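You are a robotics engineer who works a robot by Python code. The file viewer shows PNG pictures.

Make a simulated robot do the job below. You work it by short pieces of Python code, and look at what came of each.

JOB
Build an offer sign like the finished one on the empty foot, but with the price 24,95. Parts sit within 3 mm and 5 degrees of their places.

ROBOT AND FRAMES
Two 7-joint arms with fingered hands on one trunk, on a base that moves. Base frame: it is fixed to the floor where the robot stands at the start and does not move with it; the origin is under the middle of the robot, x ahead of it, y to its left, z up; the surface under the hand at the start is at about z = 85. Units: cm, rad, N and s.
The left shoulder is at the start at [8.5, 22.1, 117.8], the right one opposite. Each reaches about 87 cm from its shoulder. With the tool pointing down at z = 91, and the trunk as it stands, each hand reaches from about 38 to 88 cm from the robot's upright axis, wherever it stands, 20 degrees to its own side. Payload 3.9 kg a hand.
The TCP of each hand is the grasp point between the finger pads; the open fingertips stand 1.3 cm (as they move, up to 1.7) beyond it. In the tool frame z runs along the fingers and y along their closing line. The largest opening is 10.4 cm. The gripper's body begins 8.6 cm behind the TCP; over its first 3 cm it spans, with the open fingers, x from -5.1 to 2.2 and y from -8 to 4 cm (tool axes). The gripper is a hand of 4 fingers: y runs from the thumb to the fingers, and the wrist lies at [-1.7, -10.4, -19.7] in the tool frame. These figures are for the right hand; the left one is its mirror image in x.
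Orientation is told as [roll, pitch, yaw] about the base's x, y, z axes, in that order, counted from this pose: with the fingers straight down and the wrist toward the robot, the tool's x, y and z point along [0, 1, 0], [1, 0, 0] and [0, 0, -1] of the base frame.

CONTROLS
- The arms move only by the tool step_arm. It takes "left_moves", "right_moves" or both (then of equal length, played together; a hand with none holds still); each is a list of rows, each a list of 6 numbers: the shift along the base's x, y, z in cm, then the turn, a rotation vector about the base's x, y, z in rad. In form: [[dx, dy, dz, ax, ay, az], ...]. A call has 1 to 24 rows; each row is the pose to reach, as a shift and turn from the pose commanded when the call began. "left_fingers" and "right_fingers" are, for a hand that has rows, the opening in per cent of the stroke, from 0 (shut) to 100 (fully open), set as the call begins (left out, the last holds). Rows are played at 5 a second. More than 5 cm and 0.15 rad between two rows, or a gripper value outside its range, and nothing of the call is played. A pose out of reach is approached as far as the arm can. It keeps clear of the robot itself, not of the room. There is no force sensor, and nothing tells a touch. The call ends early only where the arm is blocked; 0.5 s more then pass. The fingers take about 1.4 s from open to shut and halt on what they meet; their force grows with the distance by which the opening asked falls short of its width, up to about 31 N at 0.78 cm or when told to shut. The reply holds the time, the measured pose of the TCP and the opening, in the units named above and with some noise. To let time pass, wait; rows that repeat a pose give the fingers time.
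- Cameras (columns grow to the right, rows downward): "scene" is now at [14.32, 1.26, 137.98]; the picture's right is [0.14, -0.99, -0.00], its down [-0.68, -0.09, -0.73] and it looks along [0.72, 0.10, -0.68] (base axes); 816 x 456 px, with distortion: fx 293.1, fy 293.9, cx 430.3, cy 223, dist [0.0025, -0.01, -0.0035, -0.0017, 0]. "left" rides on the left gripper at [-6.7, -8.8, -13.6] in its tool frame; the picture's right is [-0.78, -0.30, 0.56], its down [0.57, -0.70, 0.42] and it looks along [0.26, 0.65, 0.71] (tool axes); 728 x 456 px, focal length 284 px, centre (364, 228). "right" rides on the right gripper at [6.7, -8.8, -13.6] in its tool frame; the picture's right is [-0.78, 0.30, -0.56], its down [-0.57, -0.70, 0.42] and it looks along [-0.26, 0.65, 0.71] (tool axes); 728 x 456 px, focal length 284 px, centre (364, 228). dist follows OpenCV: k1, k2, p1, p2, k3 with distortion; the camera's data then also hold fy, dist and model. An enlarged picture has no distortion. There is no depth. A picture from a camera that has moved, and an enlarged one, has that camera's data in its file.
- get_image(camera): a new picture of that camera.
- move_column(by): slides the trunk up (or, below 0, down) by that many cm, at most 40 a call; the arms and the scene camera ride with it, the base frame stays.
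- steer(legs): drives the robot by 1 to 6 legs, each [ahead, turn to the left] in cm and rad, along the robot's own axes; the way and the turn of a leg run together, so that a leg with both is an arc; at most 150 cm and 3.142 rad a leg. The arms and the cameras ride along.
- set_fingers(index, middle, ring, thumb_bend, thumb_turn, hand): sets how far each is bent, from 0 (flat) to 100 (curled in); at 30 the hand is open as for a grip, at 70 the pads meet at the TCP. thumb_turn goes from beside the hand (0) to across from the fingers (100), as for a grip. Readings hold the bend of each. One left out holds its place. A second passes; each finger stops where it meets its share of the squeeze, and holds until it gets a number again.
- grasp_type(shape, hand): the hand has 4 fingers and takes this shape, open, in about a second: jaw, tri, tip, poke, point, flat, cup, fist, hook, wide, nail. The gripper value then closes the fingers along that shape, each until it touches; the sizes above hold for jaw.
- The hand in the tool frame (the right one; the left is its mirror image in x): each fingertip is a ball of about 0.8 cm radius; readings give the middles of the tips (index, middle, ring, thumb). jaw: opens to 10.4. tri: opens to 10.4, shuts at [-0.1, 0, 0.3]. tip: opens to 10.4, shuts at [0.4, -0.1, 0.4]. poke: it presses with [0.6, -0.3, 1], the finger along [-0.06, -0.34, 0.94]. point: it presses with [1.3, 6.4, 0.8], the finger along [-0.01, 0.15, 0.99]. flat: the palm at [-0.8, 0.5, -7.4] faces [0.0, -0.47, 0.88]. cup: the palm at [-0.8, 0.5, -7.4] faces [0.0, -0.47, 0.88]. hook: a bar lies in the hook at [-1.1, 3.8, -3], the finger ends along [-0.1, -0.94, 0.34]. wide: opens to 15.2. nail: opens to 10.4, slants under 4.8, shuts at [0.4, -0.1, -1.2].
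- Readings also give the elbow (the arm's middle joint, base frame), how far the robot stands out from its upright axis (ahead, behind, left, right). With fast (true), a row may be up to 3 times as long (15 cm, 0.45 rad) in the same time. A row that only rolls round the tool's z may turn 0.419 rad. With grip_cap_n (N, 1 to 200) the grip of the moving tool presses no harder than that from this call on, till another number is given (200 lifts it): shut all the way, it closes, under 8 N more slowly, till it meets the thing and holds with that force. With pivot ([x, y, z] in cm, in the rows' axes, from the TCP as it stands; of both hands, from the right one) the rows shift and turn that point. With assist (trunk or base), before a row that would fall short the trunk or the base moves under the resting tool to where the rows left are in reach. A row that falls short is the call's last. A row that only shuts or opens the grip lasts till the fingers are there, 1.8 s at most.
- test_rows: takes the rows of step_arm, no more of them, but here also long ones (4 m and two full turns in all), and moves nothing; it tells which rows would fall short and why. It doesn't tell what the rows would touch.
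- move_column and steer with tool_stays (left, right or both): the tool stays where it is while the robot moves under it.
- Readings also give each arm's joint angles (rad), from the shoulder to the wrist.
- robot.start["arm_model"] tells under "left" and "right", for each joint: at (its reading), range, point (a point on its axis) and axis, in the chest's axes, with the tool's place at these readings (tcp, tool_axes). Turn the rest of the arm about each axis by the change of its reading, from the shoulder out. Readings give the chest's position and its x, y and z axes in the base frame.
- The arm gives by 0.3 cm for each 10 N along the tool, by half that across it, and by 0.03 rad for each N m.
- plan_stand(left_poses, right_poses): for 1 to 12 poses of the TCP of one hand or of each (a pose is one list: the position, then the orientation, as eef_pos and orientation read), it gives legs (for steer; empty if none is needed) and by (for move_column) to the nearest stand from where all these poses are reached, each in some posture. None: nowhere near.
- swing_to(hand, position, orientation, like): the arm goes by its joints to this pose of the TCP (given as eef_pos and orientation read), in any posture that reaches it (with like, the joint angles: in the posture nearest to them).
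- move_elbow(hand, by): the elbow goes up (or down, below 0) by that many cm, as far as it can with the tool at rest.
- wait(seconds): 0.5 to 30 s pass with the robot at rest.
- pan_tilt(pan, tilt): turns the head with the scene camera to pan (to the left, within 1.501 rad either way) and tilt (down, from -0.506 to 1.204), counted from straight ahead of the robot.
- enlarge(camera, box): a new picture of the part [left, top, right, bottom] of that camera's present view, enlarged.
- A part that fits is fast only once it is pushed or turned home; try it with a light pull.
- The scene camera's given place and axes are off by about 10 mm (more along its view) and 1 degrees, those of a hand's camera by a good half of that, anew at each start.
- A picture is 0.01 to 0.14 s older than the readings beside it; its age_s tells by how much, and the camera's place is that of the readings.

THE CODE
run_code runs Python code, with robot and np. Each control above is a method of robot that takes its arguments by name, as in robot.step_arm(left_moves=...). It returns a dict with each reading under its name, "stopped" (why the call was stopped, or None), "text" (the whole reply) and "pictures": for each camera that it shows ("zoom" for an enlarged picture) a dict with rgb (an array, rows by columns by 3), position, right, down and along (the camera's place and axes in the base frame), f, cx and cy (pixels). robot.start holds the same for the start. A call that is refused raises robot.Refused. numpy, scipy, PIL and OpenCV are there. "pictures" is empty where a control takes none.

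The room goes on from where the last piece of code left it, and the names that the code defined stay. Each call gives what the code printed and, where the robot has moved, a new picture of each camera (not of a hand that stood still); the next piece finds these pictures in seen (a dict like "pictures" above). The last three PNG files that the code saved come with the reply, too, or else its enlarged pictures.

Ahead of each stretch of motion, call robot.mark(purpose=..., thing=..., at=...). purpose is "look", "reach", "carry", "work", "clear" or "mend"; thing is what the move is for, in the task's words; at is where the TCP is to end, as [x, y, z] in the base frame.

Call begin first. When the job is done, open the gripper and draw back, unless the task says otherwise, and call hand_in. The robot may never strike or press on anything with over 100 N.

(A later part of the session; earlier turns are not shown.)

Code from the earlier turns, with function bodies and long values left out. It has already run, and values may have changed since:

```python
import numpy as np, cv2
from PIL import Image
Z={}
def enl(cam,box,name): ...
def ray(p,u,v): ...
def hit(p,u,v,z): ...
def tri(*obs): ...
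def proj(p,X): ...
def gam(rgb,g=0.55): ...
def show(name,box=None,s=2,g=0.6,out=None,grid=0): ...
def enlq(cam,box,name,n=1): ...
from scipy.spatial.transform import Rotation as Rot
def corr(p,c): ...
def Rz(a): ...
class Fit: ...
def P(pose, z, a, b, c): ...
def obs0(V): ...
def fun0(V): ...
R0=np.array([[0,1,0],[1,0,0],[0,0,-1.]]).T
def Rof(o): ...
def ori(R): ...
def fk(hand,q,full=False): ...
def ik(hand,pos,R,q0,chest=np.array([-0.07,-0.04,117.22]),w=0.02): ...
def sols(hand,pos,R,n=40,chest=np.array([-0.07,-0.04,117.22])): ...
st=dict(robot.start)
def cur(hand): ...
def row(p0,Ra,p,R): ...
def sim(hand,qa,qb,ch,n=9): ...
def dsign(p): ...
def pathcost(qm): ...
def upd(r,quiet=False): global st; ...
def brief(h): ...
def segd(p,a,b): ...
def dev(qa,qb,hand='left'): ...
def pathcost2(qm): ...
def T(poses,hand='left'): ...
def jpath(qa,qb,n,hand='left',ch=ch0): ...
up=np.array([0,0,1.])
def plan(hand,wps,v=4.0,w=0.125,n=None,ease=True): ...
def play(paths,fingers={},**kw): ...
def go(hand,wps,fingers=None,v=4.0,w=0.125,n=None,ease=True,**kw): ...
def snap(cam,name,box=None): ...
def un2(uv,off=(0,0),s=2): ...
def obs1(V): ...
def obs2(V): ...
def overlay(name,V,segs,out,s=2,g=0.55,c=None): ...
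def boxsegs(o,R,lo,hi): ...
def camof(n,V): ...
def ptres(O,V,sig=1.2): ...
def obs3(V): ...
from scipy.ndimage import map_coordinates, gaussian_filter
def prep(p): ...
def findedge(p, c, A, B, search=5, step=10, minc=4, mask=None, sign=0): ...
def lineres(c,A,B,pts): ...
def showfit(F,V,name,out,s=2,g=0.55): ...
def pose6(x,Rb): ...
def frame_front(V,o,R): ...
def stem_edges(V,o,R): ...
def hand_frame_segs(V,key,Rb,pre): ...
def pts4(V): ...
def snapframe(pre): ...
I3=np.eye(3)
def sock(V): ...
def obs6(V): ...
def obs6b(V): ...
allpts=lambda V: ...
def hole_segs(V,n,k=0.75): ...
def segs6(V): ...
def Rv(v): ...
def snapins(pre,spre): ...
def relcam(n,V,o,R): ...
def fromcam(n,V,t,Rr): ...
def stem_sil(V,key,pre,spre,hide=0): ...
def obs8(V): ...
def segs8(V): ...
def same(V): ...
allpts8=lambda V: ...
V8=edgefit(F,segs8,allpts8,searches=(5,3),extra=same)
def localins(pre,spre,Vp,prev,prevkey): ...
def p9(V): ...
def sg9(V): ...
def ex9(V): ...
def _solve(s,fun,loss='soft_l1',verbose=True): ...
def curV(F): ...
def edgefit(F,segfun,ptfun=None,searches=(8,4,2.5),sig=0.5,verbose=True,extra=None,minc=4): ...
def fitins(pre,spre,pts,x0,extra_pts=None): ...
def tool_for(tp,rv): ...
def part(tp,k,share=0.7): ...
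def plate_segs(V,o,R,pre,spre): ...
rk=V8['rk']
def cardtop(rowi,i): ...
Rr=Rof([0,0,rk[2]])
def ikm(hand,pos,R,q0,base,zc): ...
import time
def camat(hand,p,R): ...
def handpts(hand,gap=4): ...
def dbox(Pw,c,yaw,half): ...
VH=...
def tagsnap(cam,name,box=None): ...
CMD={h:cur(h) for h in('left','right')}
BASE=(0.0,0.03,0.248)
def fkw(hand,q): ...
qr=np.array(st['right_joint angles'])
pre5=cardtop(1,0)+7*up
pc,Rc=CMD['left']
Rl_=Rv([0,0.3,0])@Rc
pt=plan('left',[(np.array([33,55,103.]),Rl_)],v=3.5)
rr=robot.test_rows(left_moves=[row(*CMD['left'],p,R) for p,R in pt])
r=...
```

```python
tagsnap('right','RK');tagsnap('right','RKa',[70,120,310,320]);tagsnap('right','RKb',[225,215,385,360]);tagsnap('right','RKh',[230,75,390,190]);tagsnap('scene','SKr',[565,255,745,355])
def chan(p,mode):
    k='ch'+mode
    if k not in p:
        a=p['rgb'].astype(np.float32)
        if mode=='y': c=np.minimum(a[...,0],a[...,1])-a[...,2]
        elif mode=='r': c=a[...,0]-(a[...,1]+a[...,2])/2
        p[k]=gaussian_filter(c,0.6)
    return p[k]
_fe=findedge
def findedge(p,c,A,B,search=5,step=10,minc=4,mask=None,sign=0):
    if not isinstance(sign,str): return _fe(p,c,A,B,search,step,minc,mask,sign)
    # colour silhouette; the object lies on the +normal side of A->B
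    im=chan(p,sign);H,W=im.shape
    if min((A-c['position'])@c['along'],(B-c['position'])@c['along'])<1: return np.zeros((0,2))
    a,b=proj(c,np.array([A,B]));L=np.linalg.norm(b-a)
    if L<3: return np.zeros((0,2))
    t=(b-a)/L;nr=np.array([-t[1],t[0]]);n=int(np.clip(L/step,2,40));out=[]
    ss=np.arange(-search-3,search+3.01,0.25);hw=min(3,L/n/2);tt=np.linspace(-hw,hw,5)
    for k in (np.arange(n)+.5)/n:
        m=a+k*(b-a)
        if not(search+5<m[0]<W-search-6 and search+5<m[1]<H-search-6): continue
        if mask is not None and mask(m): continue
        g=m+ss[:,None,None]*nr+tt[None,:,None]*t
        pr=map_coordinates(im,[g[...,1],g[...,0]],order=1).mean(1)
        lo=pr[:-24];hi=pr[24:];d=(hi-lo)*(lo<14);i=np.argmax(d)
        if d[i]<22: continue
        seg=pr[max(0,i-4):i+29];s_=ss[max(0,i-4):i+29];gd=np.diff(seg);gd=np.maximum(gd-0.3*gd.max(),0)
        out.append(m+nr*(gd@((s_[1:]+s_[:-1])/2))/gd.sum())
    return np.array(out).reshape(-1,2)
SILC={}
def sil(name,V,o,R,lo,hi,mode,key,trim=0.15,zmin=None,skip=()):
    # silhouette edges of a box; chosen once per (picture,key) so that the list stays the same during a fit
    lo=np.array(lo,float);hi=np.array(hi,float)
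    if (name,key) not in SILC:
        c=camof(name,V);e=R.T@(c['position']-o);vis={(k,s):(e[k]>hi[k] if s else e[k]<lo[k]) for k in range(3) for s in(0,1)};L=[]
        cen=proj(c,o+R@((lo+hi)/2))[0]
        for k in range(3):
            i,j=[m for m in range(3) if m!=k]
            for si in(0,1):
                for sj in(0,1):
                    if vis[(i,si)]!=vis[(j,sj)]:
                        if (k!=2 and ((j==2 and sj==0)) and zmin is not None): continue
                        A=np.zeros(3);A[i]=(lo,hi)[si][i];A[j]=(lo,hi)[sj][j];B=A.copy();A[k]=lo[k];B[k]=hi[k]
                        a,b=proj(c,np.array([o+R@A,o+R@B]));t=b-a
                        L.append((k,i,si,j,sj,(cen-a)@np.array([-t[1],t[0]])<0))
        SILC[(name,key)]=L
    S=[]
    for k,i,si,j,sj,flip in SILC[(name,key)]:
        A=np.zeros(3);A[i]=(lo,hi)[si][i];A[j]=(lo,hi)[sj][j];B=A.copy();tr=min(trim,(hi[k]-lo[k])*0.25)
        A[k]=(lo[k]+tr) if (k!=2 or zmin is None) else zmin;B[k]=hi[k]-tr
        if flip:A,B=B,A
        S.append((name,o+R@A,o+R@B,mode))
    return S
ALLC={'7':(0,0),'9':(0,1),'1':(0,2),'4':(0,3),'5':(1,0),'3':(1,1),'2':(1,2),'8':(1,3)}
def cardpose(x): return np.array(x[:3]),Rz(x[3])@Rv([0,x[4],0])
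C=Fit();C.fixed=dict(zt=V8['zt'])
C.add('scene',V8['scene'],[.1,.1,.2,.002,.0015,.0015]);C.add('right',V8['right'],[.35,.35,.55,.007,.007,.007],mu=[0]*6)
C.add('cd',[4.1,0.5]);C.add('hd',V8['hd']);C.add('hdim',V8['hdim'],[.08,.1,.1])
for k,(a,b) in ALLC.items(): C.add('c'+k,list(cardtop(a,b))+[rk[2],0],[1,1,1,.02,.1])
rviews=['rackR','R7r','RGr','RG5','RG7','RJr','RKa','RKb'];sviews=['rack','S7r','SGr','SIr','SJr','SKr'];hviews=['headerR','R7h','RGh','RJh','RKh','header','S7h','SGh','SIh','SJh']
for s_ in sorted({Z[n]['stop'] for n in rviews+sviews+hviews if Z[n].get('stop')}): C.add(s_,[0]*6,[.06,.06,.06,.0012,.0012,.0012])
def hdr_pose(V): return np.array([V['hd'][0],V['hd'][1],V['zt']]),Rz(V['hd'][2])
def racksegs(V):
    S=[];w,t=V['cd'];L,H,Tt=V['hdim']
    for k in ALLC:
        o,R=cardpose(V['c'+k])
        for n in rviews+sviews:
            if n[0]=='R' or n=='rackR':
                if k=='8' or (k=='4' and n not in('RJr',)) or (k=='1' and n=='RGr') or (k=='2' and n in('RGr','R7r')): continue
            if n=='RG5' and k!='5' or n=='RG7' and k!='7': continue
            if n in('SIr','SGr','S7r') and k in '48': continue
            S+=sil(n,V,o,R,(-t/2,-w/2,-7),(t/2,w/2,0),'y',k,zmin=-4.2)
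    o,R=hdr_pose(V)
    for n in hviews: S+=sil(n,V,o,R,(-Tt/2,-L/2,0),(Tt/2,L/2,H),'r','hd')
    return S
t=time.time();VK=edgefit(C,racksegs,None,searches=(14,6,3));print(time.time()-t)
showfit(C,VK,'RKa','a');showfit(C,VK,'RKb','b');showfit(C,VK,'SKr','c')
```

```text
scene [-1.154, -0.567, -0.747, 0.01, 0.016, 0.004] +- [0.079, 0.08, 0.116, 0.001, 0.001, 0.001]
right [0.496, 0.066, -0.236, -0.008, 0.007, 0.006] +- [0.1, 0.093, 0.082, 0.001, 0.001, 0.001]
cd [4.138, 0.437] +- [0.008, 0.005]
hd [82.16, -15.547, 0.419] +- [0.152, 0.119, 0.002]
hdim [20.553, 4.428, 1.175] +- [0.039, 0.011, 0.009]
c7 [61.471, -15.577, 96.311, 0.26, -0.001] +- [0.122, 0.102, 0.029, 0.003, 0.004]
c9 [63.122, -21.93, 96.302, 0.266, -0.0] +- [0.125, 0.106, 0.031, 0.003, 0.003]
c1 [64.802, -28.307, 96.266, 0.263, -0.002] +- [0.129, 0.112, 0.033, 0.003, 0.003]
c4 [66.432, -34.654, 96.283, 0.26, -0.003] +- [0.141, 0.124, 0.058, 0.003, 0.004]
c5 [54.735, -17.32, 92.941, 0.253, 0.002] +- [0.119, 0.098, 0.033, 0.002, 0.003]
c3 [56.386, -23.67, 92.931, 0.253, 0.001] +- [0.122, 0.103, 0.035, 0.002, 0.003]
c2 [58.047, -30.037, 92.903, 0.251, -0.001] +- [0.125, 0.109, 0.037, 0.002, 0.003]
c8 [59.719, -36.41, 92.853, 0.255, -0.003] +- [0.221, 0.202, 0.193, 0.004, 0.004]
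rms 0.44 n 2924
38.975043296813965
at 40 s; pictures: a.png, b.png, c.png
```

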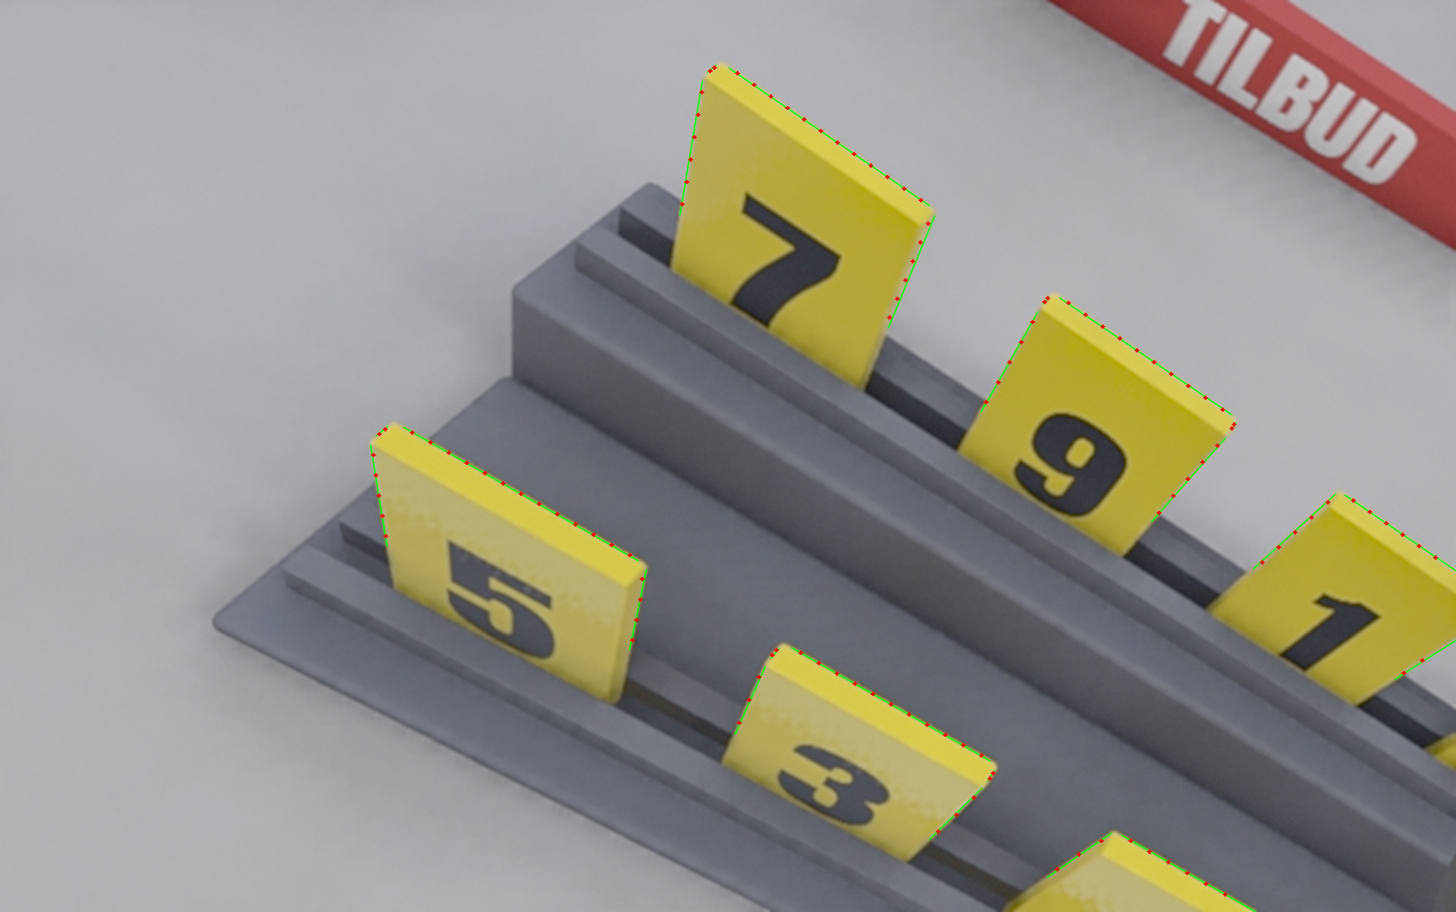

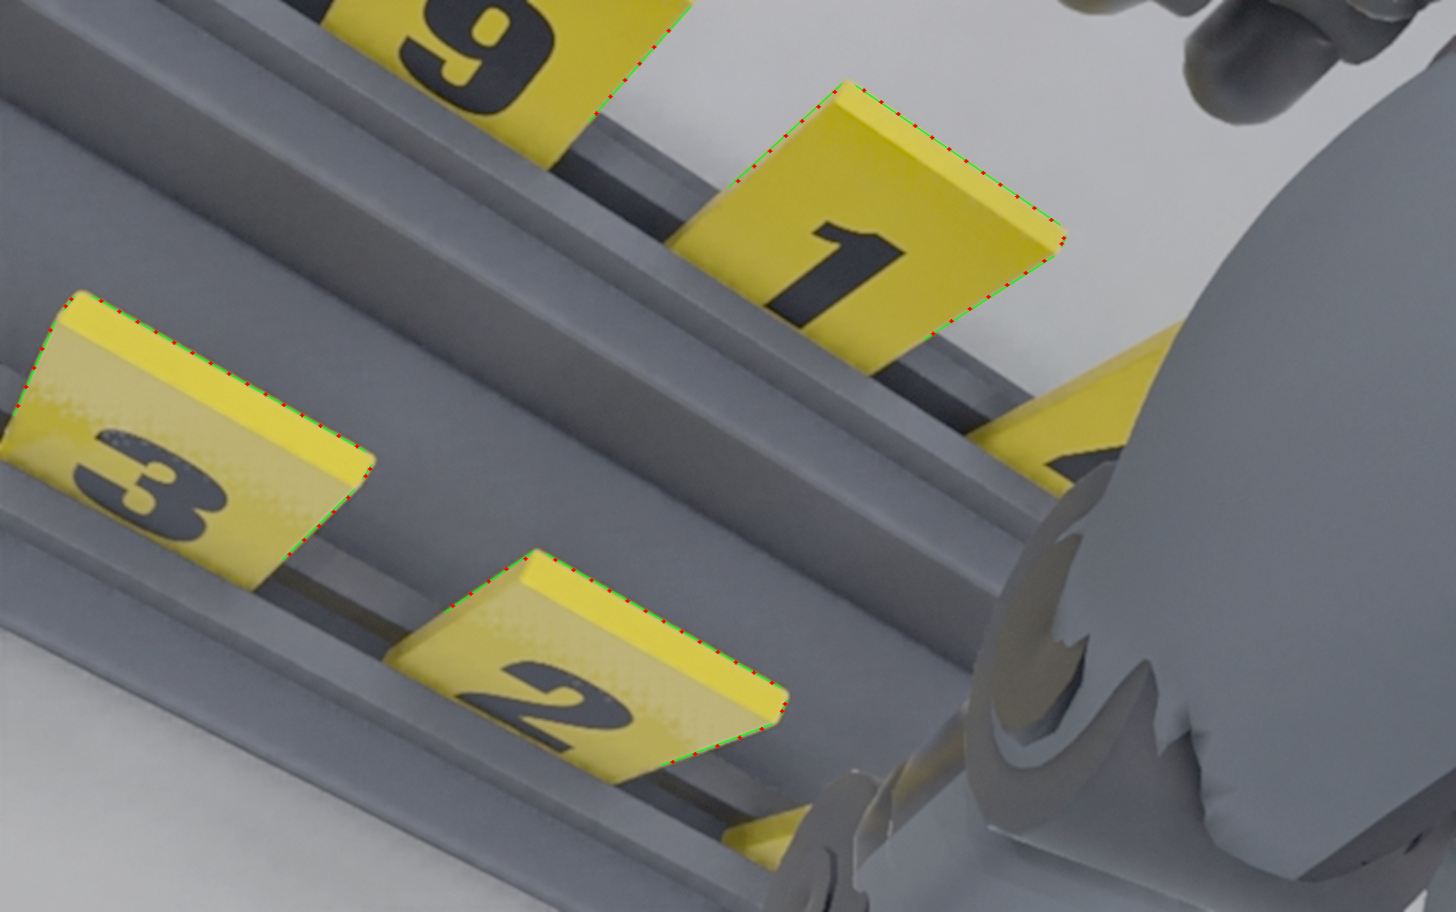

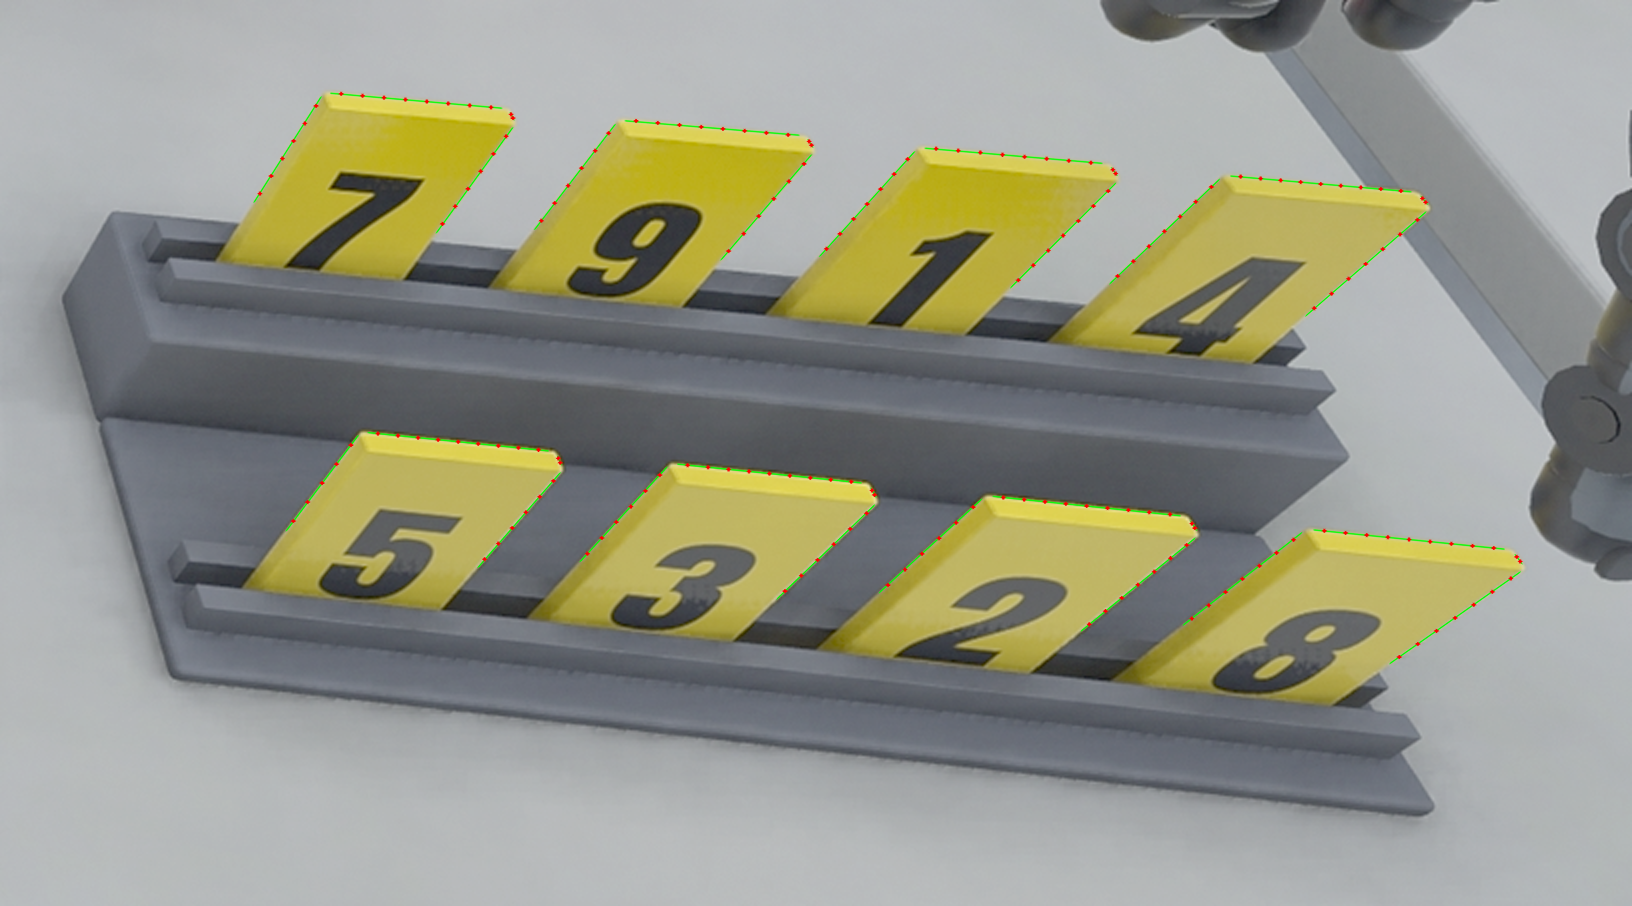

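```python
FR=Fit();FR.fixed=dict(scene=VK['scene'],left=V8['left'],fdim=V8['fdim'],W=V8['hdim'][0],sd=V8['sd'],fpt=V8['fpt'])
FR.add('p',VH['p'],[1,1,1,.01,.01,.05]);FR.add('slot',[0.66,0.6,0.0],[.2,.2,.1]);FR.add('peg',[9.85,0.4,0.5,1.4],[.3,.2,.2,.3])
for s_ in['sSH','sSI','sSJ','sLH']: FR.add(s_,[0]*6,[.08]*3+[.0015]*3)
def frpts(V):
    o,R=pose6(V['p'],I3);Tf,Hb,Hf,pp,wp,wo,sw,Ls=V['fdim'];dw,dd,da_=V['slot'];f=lambda a,b,c:o+R@np.array([a,b,c]);pb,pw,pd,ph=V['peg']
    O=[(f(da_+dd/2,pp+dw/2,Hf),'SH1',(783,281)),(f(da_+dd/2,pp-dw/2,Hf),'SH1',(879,289)),(f(da_-dd/2,pp+dw/2,Hf),'SH1',(733,330)),(f(da_-dd/2,pp-dw/2,Hf),'SH1',(838,339)),
       (f(da_+dd/2,dw/2,Hf),'SH1',(1442,340)),(f(da_+dd/2,-dw/2,Hf),'SH1',(1539,348)),(f(da_-dd/2,dw/2,Hf),'SH1',(1399,391)),(f(da_-dd/2,-dw/2,Hf),'SH1',(1503,400)),
       (f(da_+dd/2,-pp+dw/2,Hf),'SH2',(636,305)),(f(da_+dd/2,-pp-dw/2,Hf),'SH2',(737,314)),(f(da_-dd/2,-pp+dw/2,Hf),'SH2',(598,357)),(f(da_-dd/2,-pp-dw/2,Hf),'SH2',(705,367)),
       (f(-pd/2,pb+pw/2,Hf+ph),'SH1',(53,131)),(f(pd/2,pb+pw/2,Hf+ph),'SH1',(92,95)),(f(pd/2,pb-pw/2,Hf+ph),'SH1',(138,99)),(f(-pd/2,pb+pw/2,Hf),'SH1',(130,263)),(f(-pd/2,pb-pw/2,Hf),'SH1',(175,269)),(f(pd/2,pb-pw/2,Hf),'SH1',(216,233)),
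       (f(-pd/2,-pb+pw/2,Hf+ph),'SH2',(1276,272)),(f(pd/2,-pb+pw/2,Hf+ph),'SH2',(1298,236)),(f(pd/2,-pb-pw/2,Hf+ph),'SH2',(1347,240)),(f(-pd/2,-pb+pw/2,Hf),'SH2',(1309,411)),(f(-pd/2,-pb-pw/2,Hf),'SH2',(1360,416))]
    return [(X,n,un2(uv)) for X,n,uv in O]
def frsegs(V):
    o,R=pose6(V['p'],I3);E,f=frame_front(V,o,R);W=V['W'];Tf,Hb,Hf=V['fdim'][:3]
    S=plate_segs(V,o,R,'LH','SH')+plate_segs(V,o,R,None,'SI')+plate_segs(V,o,R,None,'SJ')
    S+=[('SH1',f(W/2-1,Hf,Tf/2),f(-1,Hf,Tf/2)),('SH2',f(1,Hf,Tf/2),f(-W/2+1.3,Hf,Tf/2)),('SH1',f(W/2,2.5),f(W/2,Hf-.3)),('SH2',f(-W/2,2.5,Tf/2),f(-W/2,Hf-.3,Tf/2))]
    return S
VFR=edgefit(FR,frsegs,frpts,searches=(8,4,2.5))
showfit(FR,VFR,'SJf','a')
```

```text
p [44.824, 26.993, 97.888, 0.003, -0.002, -0.01] +- [0.049, 0.049, 0.049, 0.001, 0.001, 0.001]
slot [0.741, 0.594, 0.001] +- [0.011, 0.013, 0.008]
peg [9.758, 0.344, 0.422, 1.162] +- [0.007, 0.011, 0.014, 0.008]
rms 0.3 n 770
at 40 s; pictures: a.png
```

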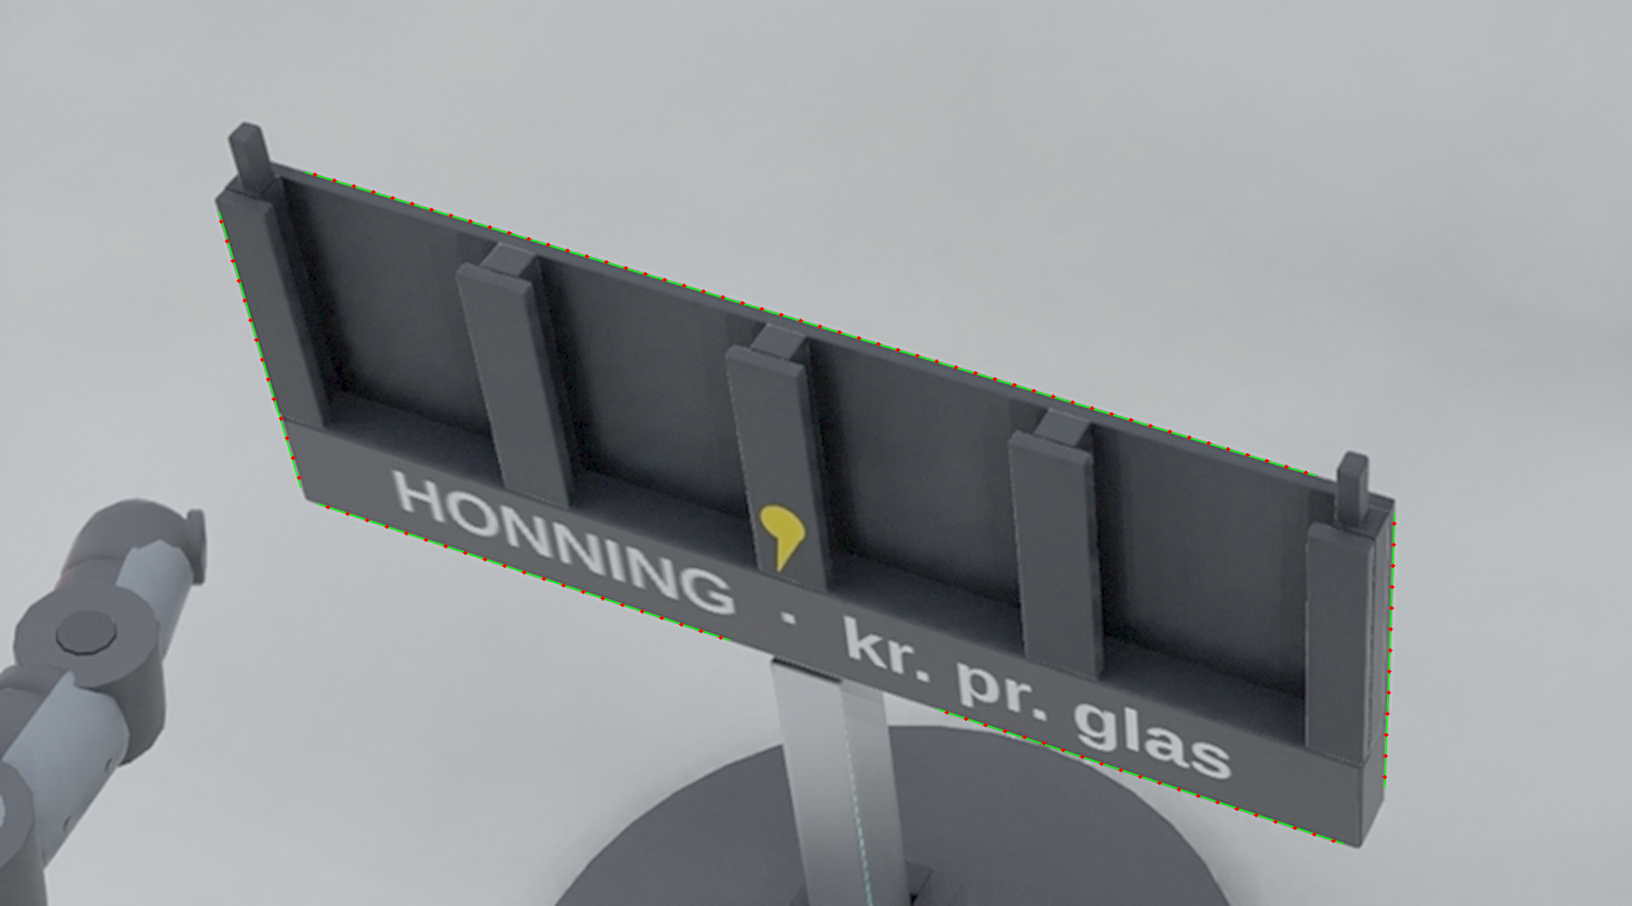

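```python
def cardgrasp(k,V=None):
    x=(V or VK)['c'+k];return np.array(x[:3])-0.7*up,Rof([0,0,0.256])
pg,Rg=cardgrasp('2')
robot.mark(purpose='reach',thing='digit 2',at=[float(a) for a in pg])
r=upd(robot.grasp_type(shape='tri',hand='right'))
r=go('right',[(pg+3*up,Rg)],fingers=24,n=6);print(st['right_fingertips'])
tagsnap('right','RL');tagsnap('right','RLa',[240,200,420,350]);tagsnap('scene','SLr',[640,270,760,350])
def quickcard(k,names,x0):
    G=Fit();G.fixed=dict(scene=VK['scene'],right=VK['right'],cd=VK['cd']);G.add('c',x0,[1,1,1,.03,.03])
    for s_ in {Z[n]['stop'] for n in names}: G.add(s_,[0]*6,[.06]*3+[.0012]*3)
    def sg(V):
        o,R=cardpose(V['c']);w,t=V['cd'];S=[]
        for n in names:S+=sil(n,V,o,R,(-t/2,-w/2,-7),(t/2,w/2,0),'y',k,zmin=-4.2)
        return S
    V=edgefit(G,sg,None,searches=(14,6,3),verbose=False);print(k,np.round(V['c'],3).tolist(),'pts',sum(len(e) for e in G.E));return G,V
G,V=quickcard('2',['RLa','SLr'],VK['c2']);showfit(G,V,'RLa','a');showfit(G,V,'SLr','b')
```

```text
right err [ 0.04 -0.11 -0.06] [-0.007, 0.001, -0.005]
right [58.09, -30.15, 95.14] [-0.006, 0.003, 0.251] gap 2.68 q [0.524, 2.04, -1.061, 2.21, 1.028, -0.386, 0.929] elbow [19.86, -45.91, 132.12] chest [-0.05, -0.11, 120.88] t 43.1
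[[0.88, 1.87, 0.47], [-1.13, 1.92, 0.44], [-3.0, -0.71, -5.38], [0.03, -2.27, 0.37]]
2 [58.087, -30.062, 92.834, 0.252, -0.004] pts 49
at 43 s; pictures: scene, right, a.png, b.png
```

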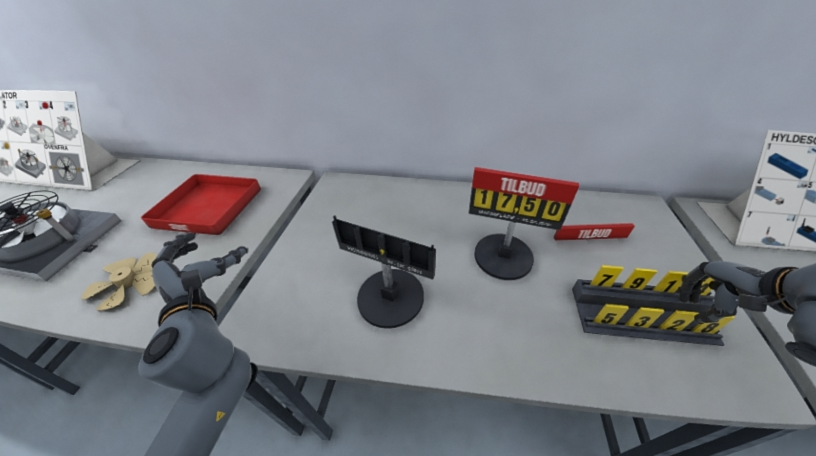

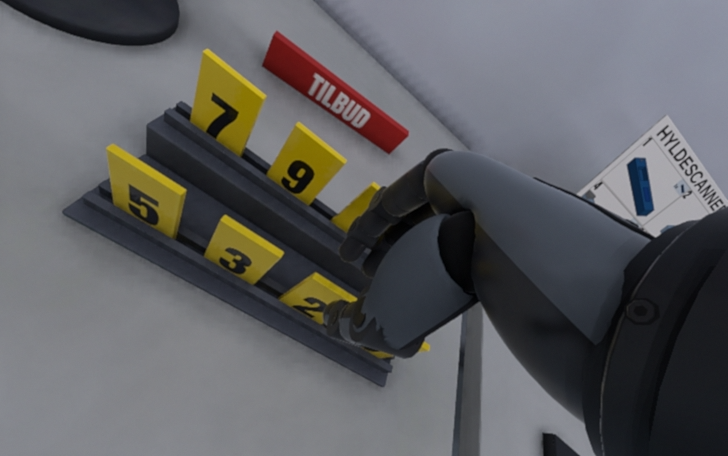

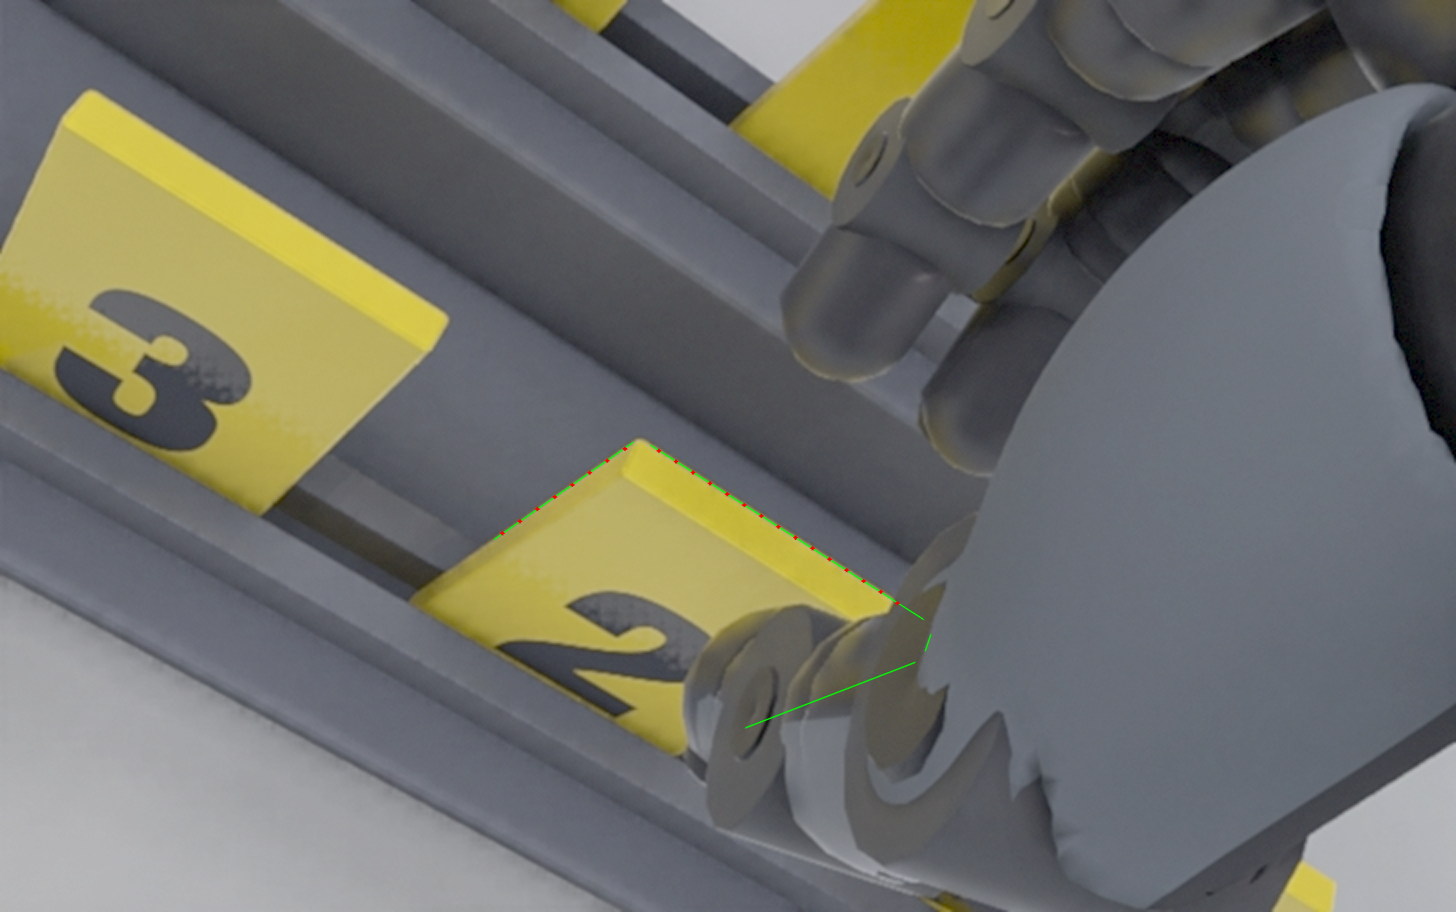

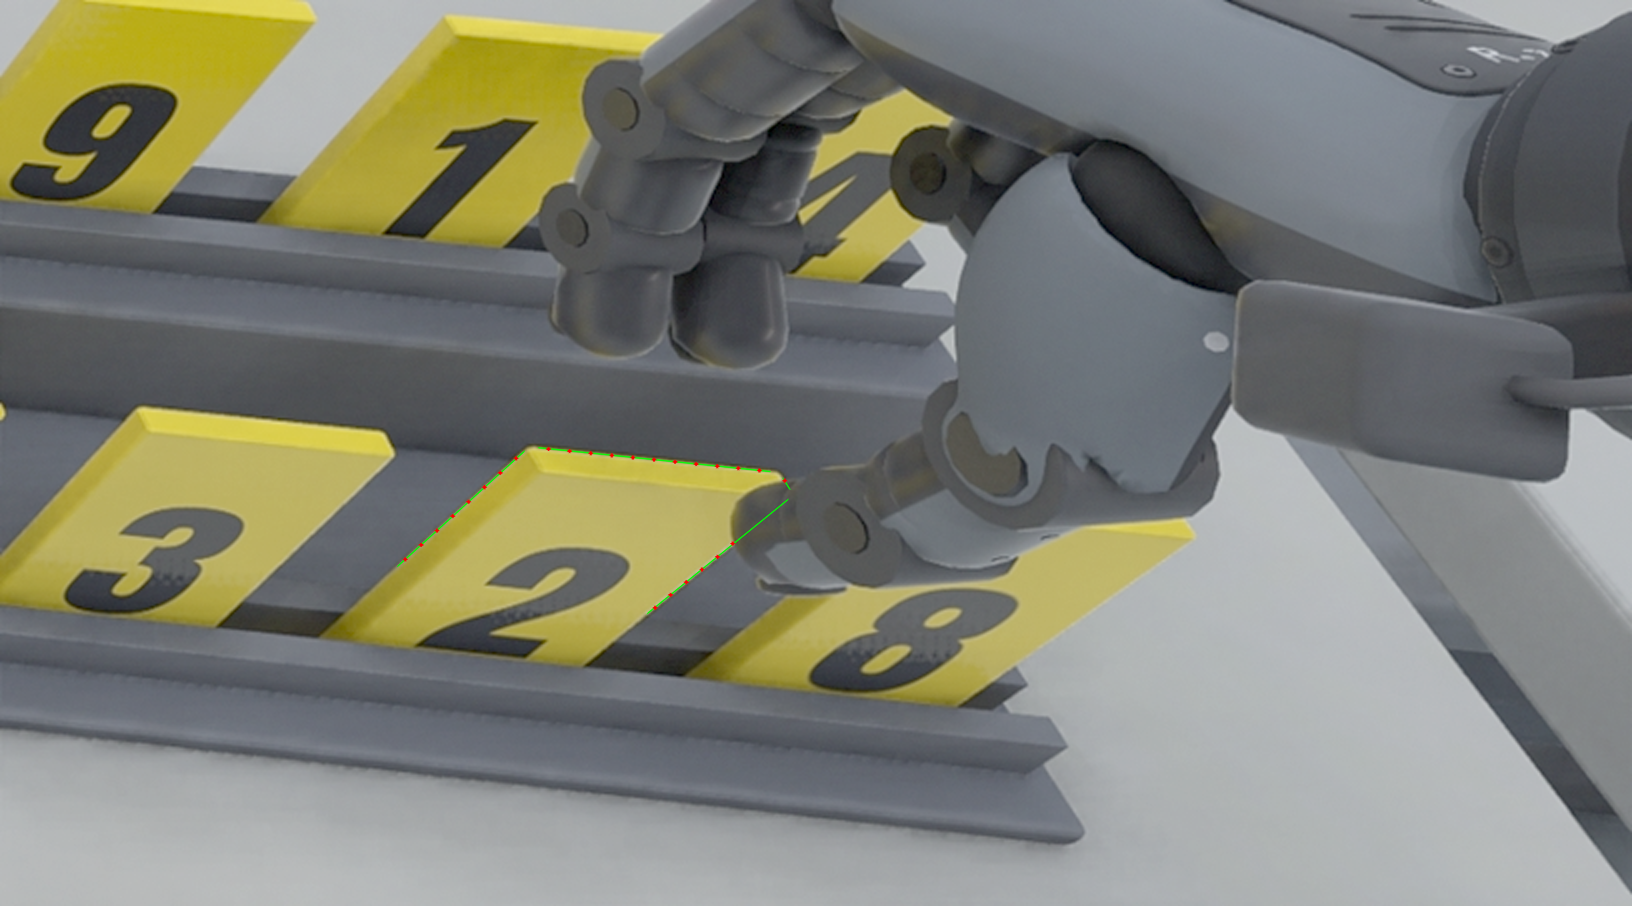

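```python
pg=np.array([58.07,-30.03,92.88-0.7])
robot.mark(purpose='reach',thing='digit 2',at=[float(a) for a in pg])
r=go('right',[(pg,Rg)],n=3)
r=go('right',[(pg,Rg)],fingers=0,n=1);print(st['right_fingertips'])
robot.mark(purpose='carry',thing='digit 2 to the first slot',at=[44.9,34.4,106.8])
r=go('right',[(pg+2.5*up,Rg)],n=3);print(st['right_fingertips'])
tagsnap('right','RM');tagsnap('right','RMa',[270,230,400,350]);tagsnap('scene','SMr',[640,270,760,350])
show('RMa',None,2,.6,'a');show('SMr',None,2,.6,'b')
```

```text
right err [ 0.04 -0.14 -0.04] [-0.007, 0.001, -0.005]
right [58.11, -30.17, 92.14] [-0.006, 0.003, 0.251] gap 2.46 q [0.489, 1.97, -1.101, 2.162, 0.857, -0.36, 1.04] elbow [20.55, -45.99, 130.65] chest [-0.02, -0.13, 120.88] t 44.2
right err [ 0.06 -0.16  0.13] [-0.006, -0.001, -0.003]
right [58.13, -30.19, 92.31] [-0.006, 0.001, 0.253] gap 0.11 q [0.489, 1.97, -1.101, 2.162, 0.855, -0.358, 1.042] elbow [20.55, -45.99, 130.65] chest [-0.0, -0.12, 120.87] t 45.9
[[0.71, 0.63, 0.3], [-1.09, 0.73, 0.28], [-3.0, -0.73, -5.96], [-0.01, -0.83, 0.26]]
right err [ 0.09 -0.12  0.04] [-0.006, -0.001, -0.005]
right [58.16, -30.15, 94.72] [-0.006, 0.001, 0.251] gap 0.1 q [0.515, 2.025, -1.063, 2.199, 0.998, -0.384, 0.948] elbow [20.16, -45.5, 131.77] chest [-0.02, -0.12, 120.87] t 46.9
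[[0.73, 0.71, 0.37], [-1.09, 0.73, 0.28], [-2.97, -0.44, -6.38], [-0.01, -0.83, 0.26]]
at 47 s; pictures: scene, right, a.png, b.png
```

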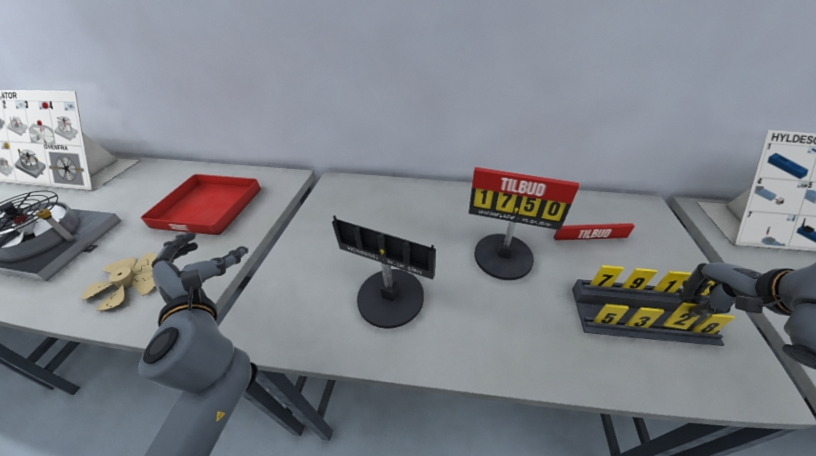

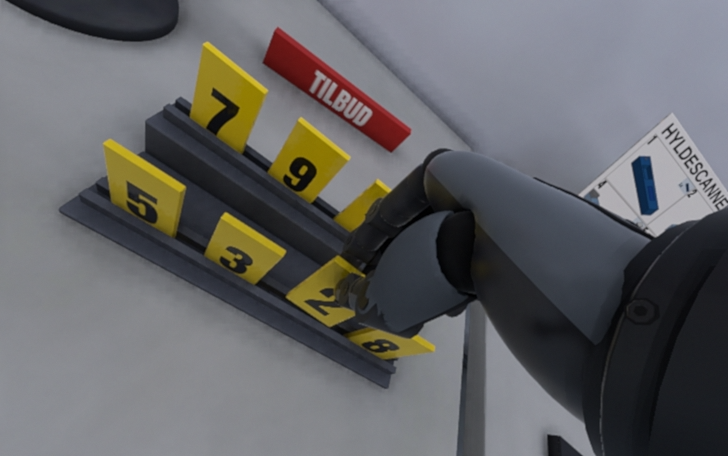

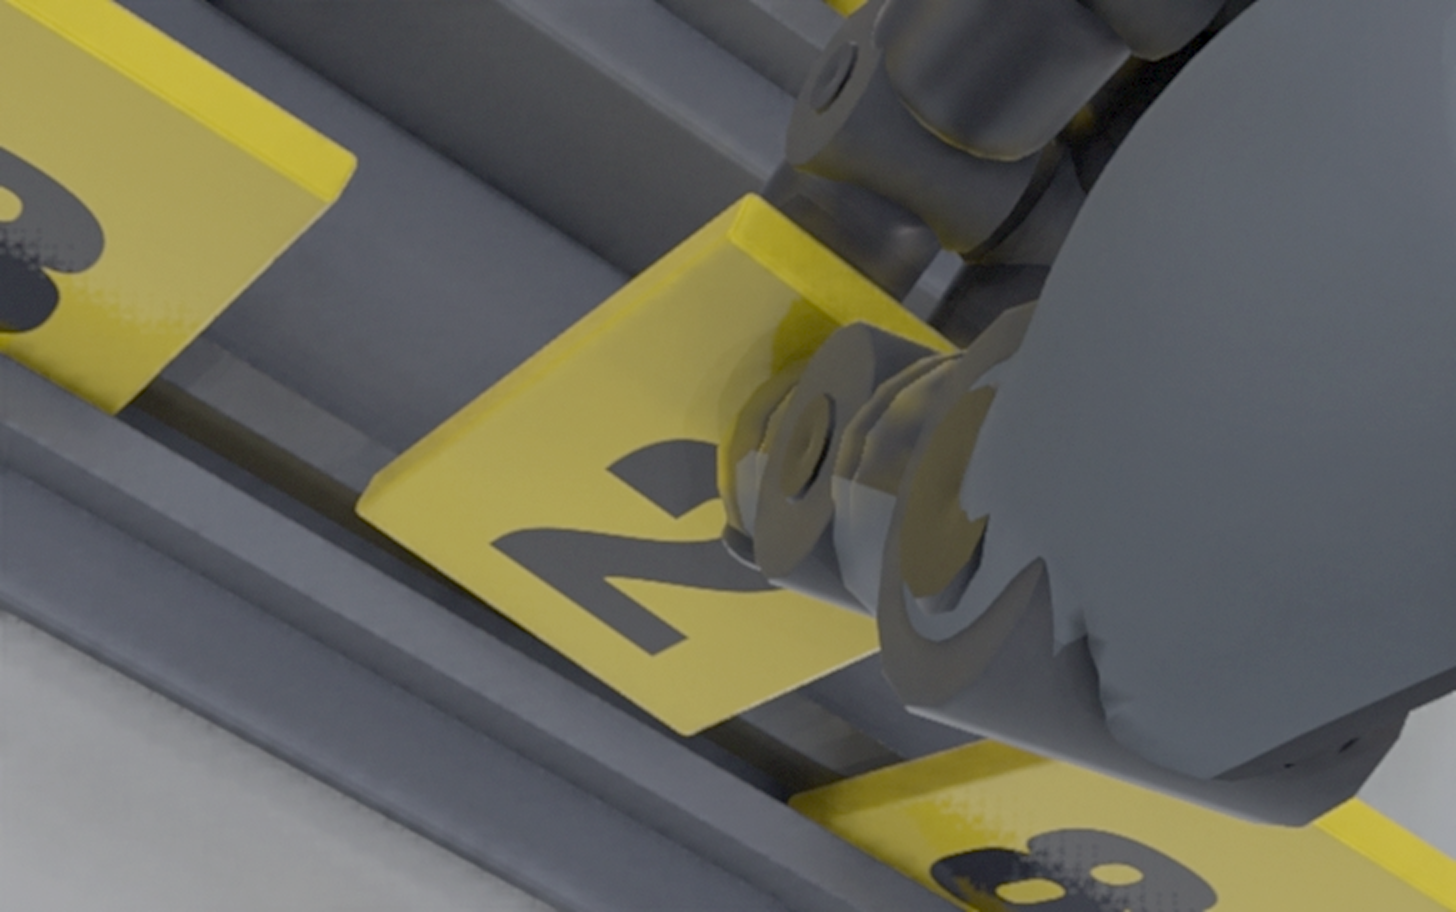

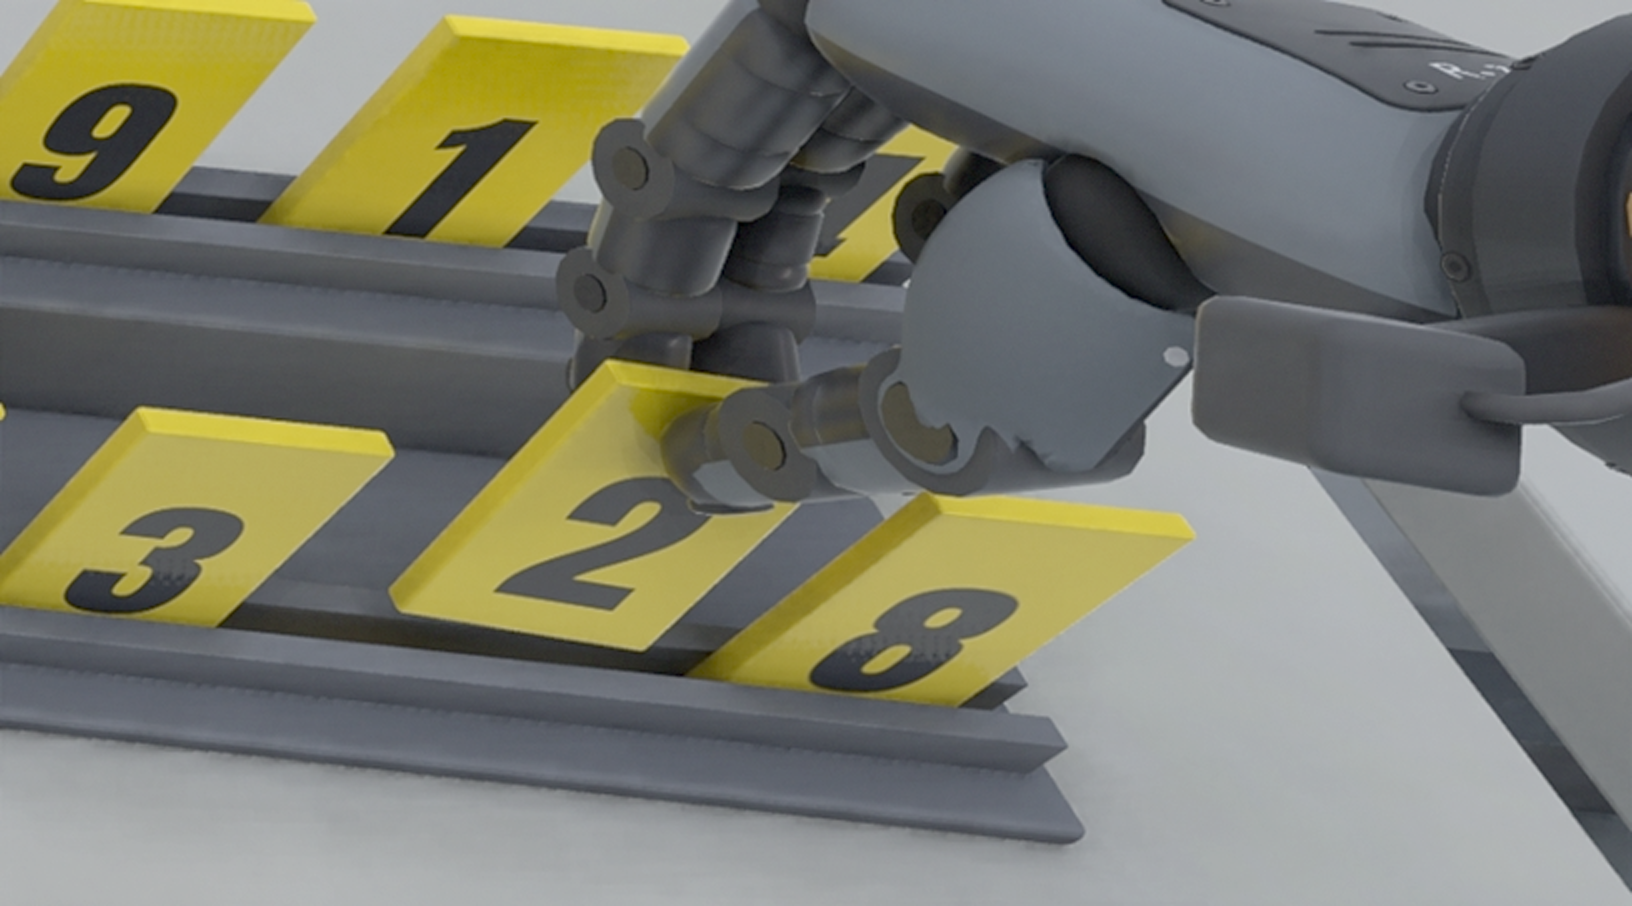

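```python
def tool_from_cam(name):
    # tool pose that goes with the picture's own camera data
    p=Z[name];sx=-1 if p['cam']=='left' else 1
    Mc=np.stack([p['right'],p['down'],p['along']],1);U,_,Vt=np.linalg.svd(Mc);Mc=U@Vt
    Mt=np.array([[-0.7757,0.2965*sx,-0.557*sx],[-0.573*sx,-0.7014,0.424],[-0.2648*sx,0.6482,0.714]]).T;U,_,Vt=np.linalg.svd(Mt);Mt=U@Vt
    R=Mc@Mt.T;return p['position']-R@np.array([6.72*sx,-8.82,-13.66]),R
def cardsegs(V,o,R,names,key):
    w,t=V['cd'];S=[]
    for n in names:S+=sil(n,V,o,R,(-t/2,-w/2,0),(t/2,w/2,V['ch']),'y',key)
    return S
G=Fit();G.fixed=dict(scene=VK['scene'],right=VK['right'],cd=VK['cd']);G.add('ch',7.2,.3);G.add('c',[58.1,-30.05,88.2,0,0,0.2])
for s_ in('sRM','sSM'): G.add(s_,[0]*6,[.06]*3+[.0012]*3)
def pts(V):
    o,R=pose6(V['c'],I3);w,t=V['cd'];h=V['ch'];f=lambda a,b,c:o+R@np.array([a*t/2,b*w/2,c*h])
    return [(X,n,un2(uv)) for X,n,uv in[(f(1,1,1),'RMa',(750,192)),(f(-1,1,0),'RMa',(355,513)),(f(-1,-1,0),'RMa',(688,737)),(f(1,1,1),'SMr',(609,358)),(f(-1,1,0),'SMr',(398,612)),(f(-1,-1,0),'SMr',(642,652))]]
G.solve(lambda V:ptres(pts(V),V),verbose=False)
VM=edgefit(G,lambda V:cardsegs(V,*pose6(V['c'],I3),['RMa','SMr'],'h'),None,searches=(6,3))
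o,R=pose6(VM['c'],I3);pt_,Rt=tool_from_cam('RMa');print(pt_,cur('right')[0])
HELD=(Rt.T@(o-pt_),Rt.T@R);print(HELD[0],Rot.from_matrix(R0@HELD[1]).as_rotvec())
CH=VM['ch']
fo,fR=pose6(VFR['p'],I3);Hf=V8['fdim'][2];pp=V8['fdim'][3]
def slotpose(i,a=0,b=0,c=0,rv=(0,0,0)): return fo+fR@np.array([a,(1.5-i)*pp+b,Hf+c]),fR@Rv(rv)
def toolfor(o,R,held=None):
    t,Rh=held or HELD;Rt=R@Rh.T;return o-Rt@t,Rt
hov=toolfor(*slotpose(0,-0.2,-0.5,1.9,(-0.12,0,0)))
pc,Rc=CMD['right']
wps=[(pc+[-1.5,0.3,6.5],Rc),(np.array([46,-5,111.]),Rof([-0.05,0,0.12])),(np.array([42.5,22,115.]),hov[1]),hov]
pt=plan('right',wps,v=4.2);print(len(pt))
print(robot.test_rows(right_moves=[row(*CMD['right'],p,R) for p,R in pt[::2]+[hov,toolfor(*slotpose(0,0,0,-5.2))]])['text'])
```

```text
ch 7.127 +- [0.046]
c [57.725, -30.074, 88.248, -0.003, 0.06, 0.184] +- [0.065, 0.061, 0.078, 0.003, 0.005, 0.003]
rms 0.11 n 122
[ 58.25 -30.04  94.66] [ 58.16 -30.15  94.72]
[ 0.12 -0.52  6.41] [ 0.01  0.06 -0.07]
22
right hand would fall short: row 4, 5, 6, 7, 8, 9, 10, 11, 12, 13 (row 4: joint 2, 4 at its end (1 is at the shoulder); short by 5.1 cm and 0.017 rad; another posture of the arm reaches the last pose; with assist the robot looks for a place from which the rows are in reach)
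right fingertips at the last pose, as now bent (base frame): [[45.8, 35.1, 106.2], [45.8, 33.3, 106.3], [44.3, 31.4, 112.9], [44.2, 34.3, 106.3]]
at 47 s; pictures: scene
```

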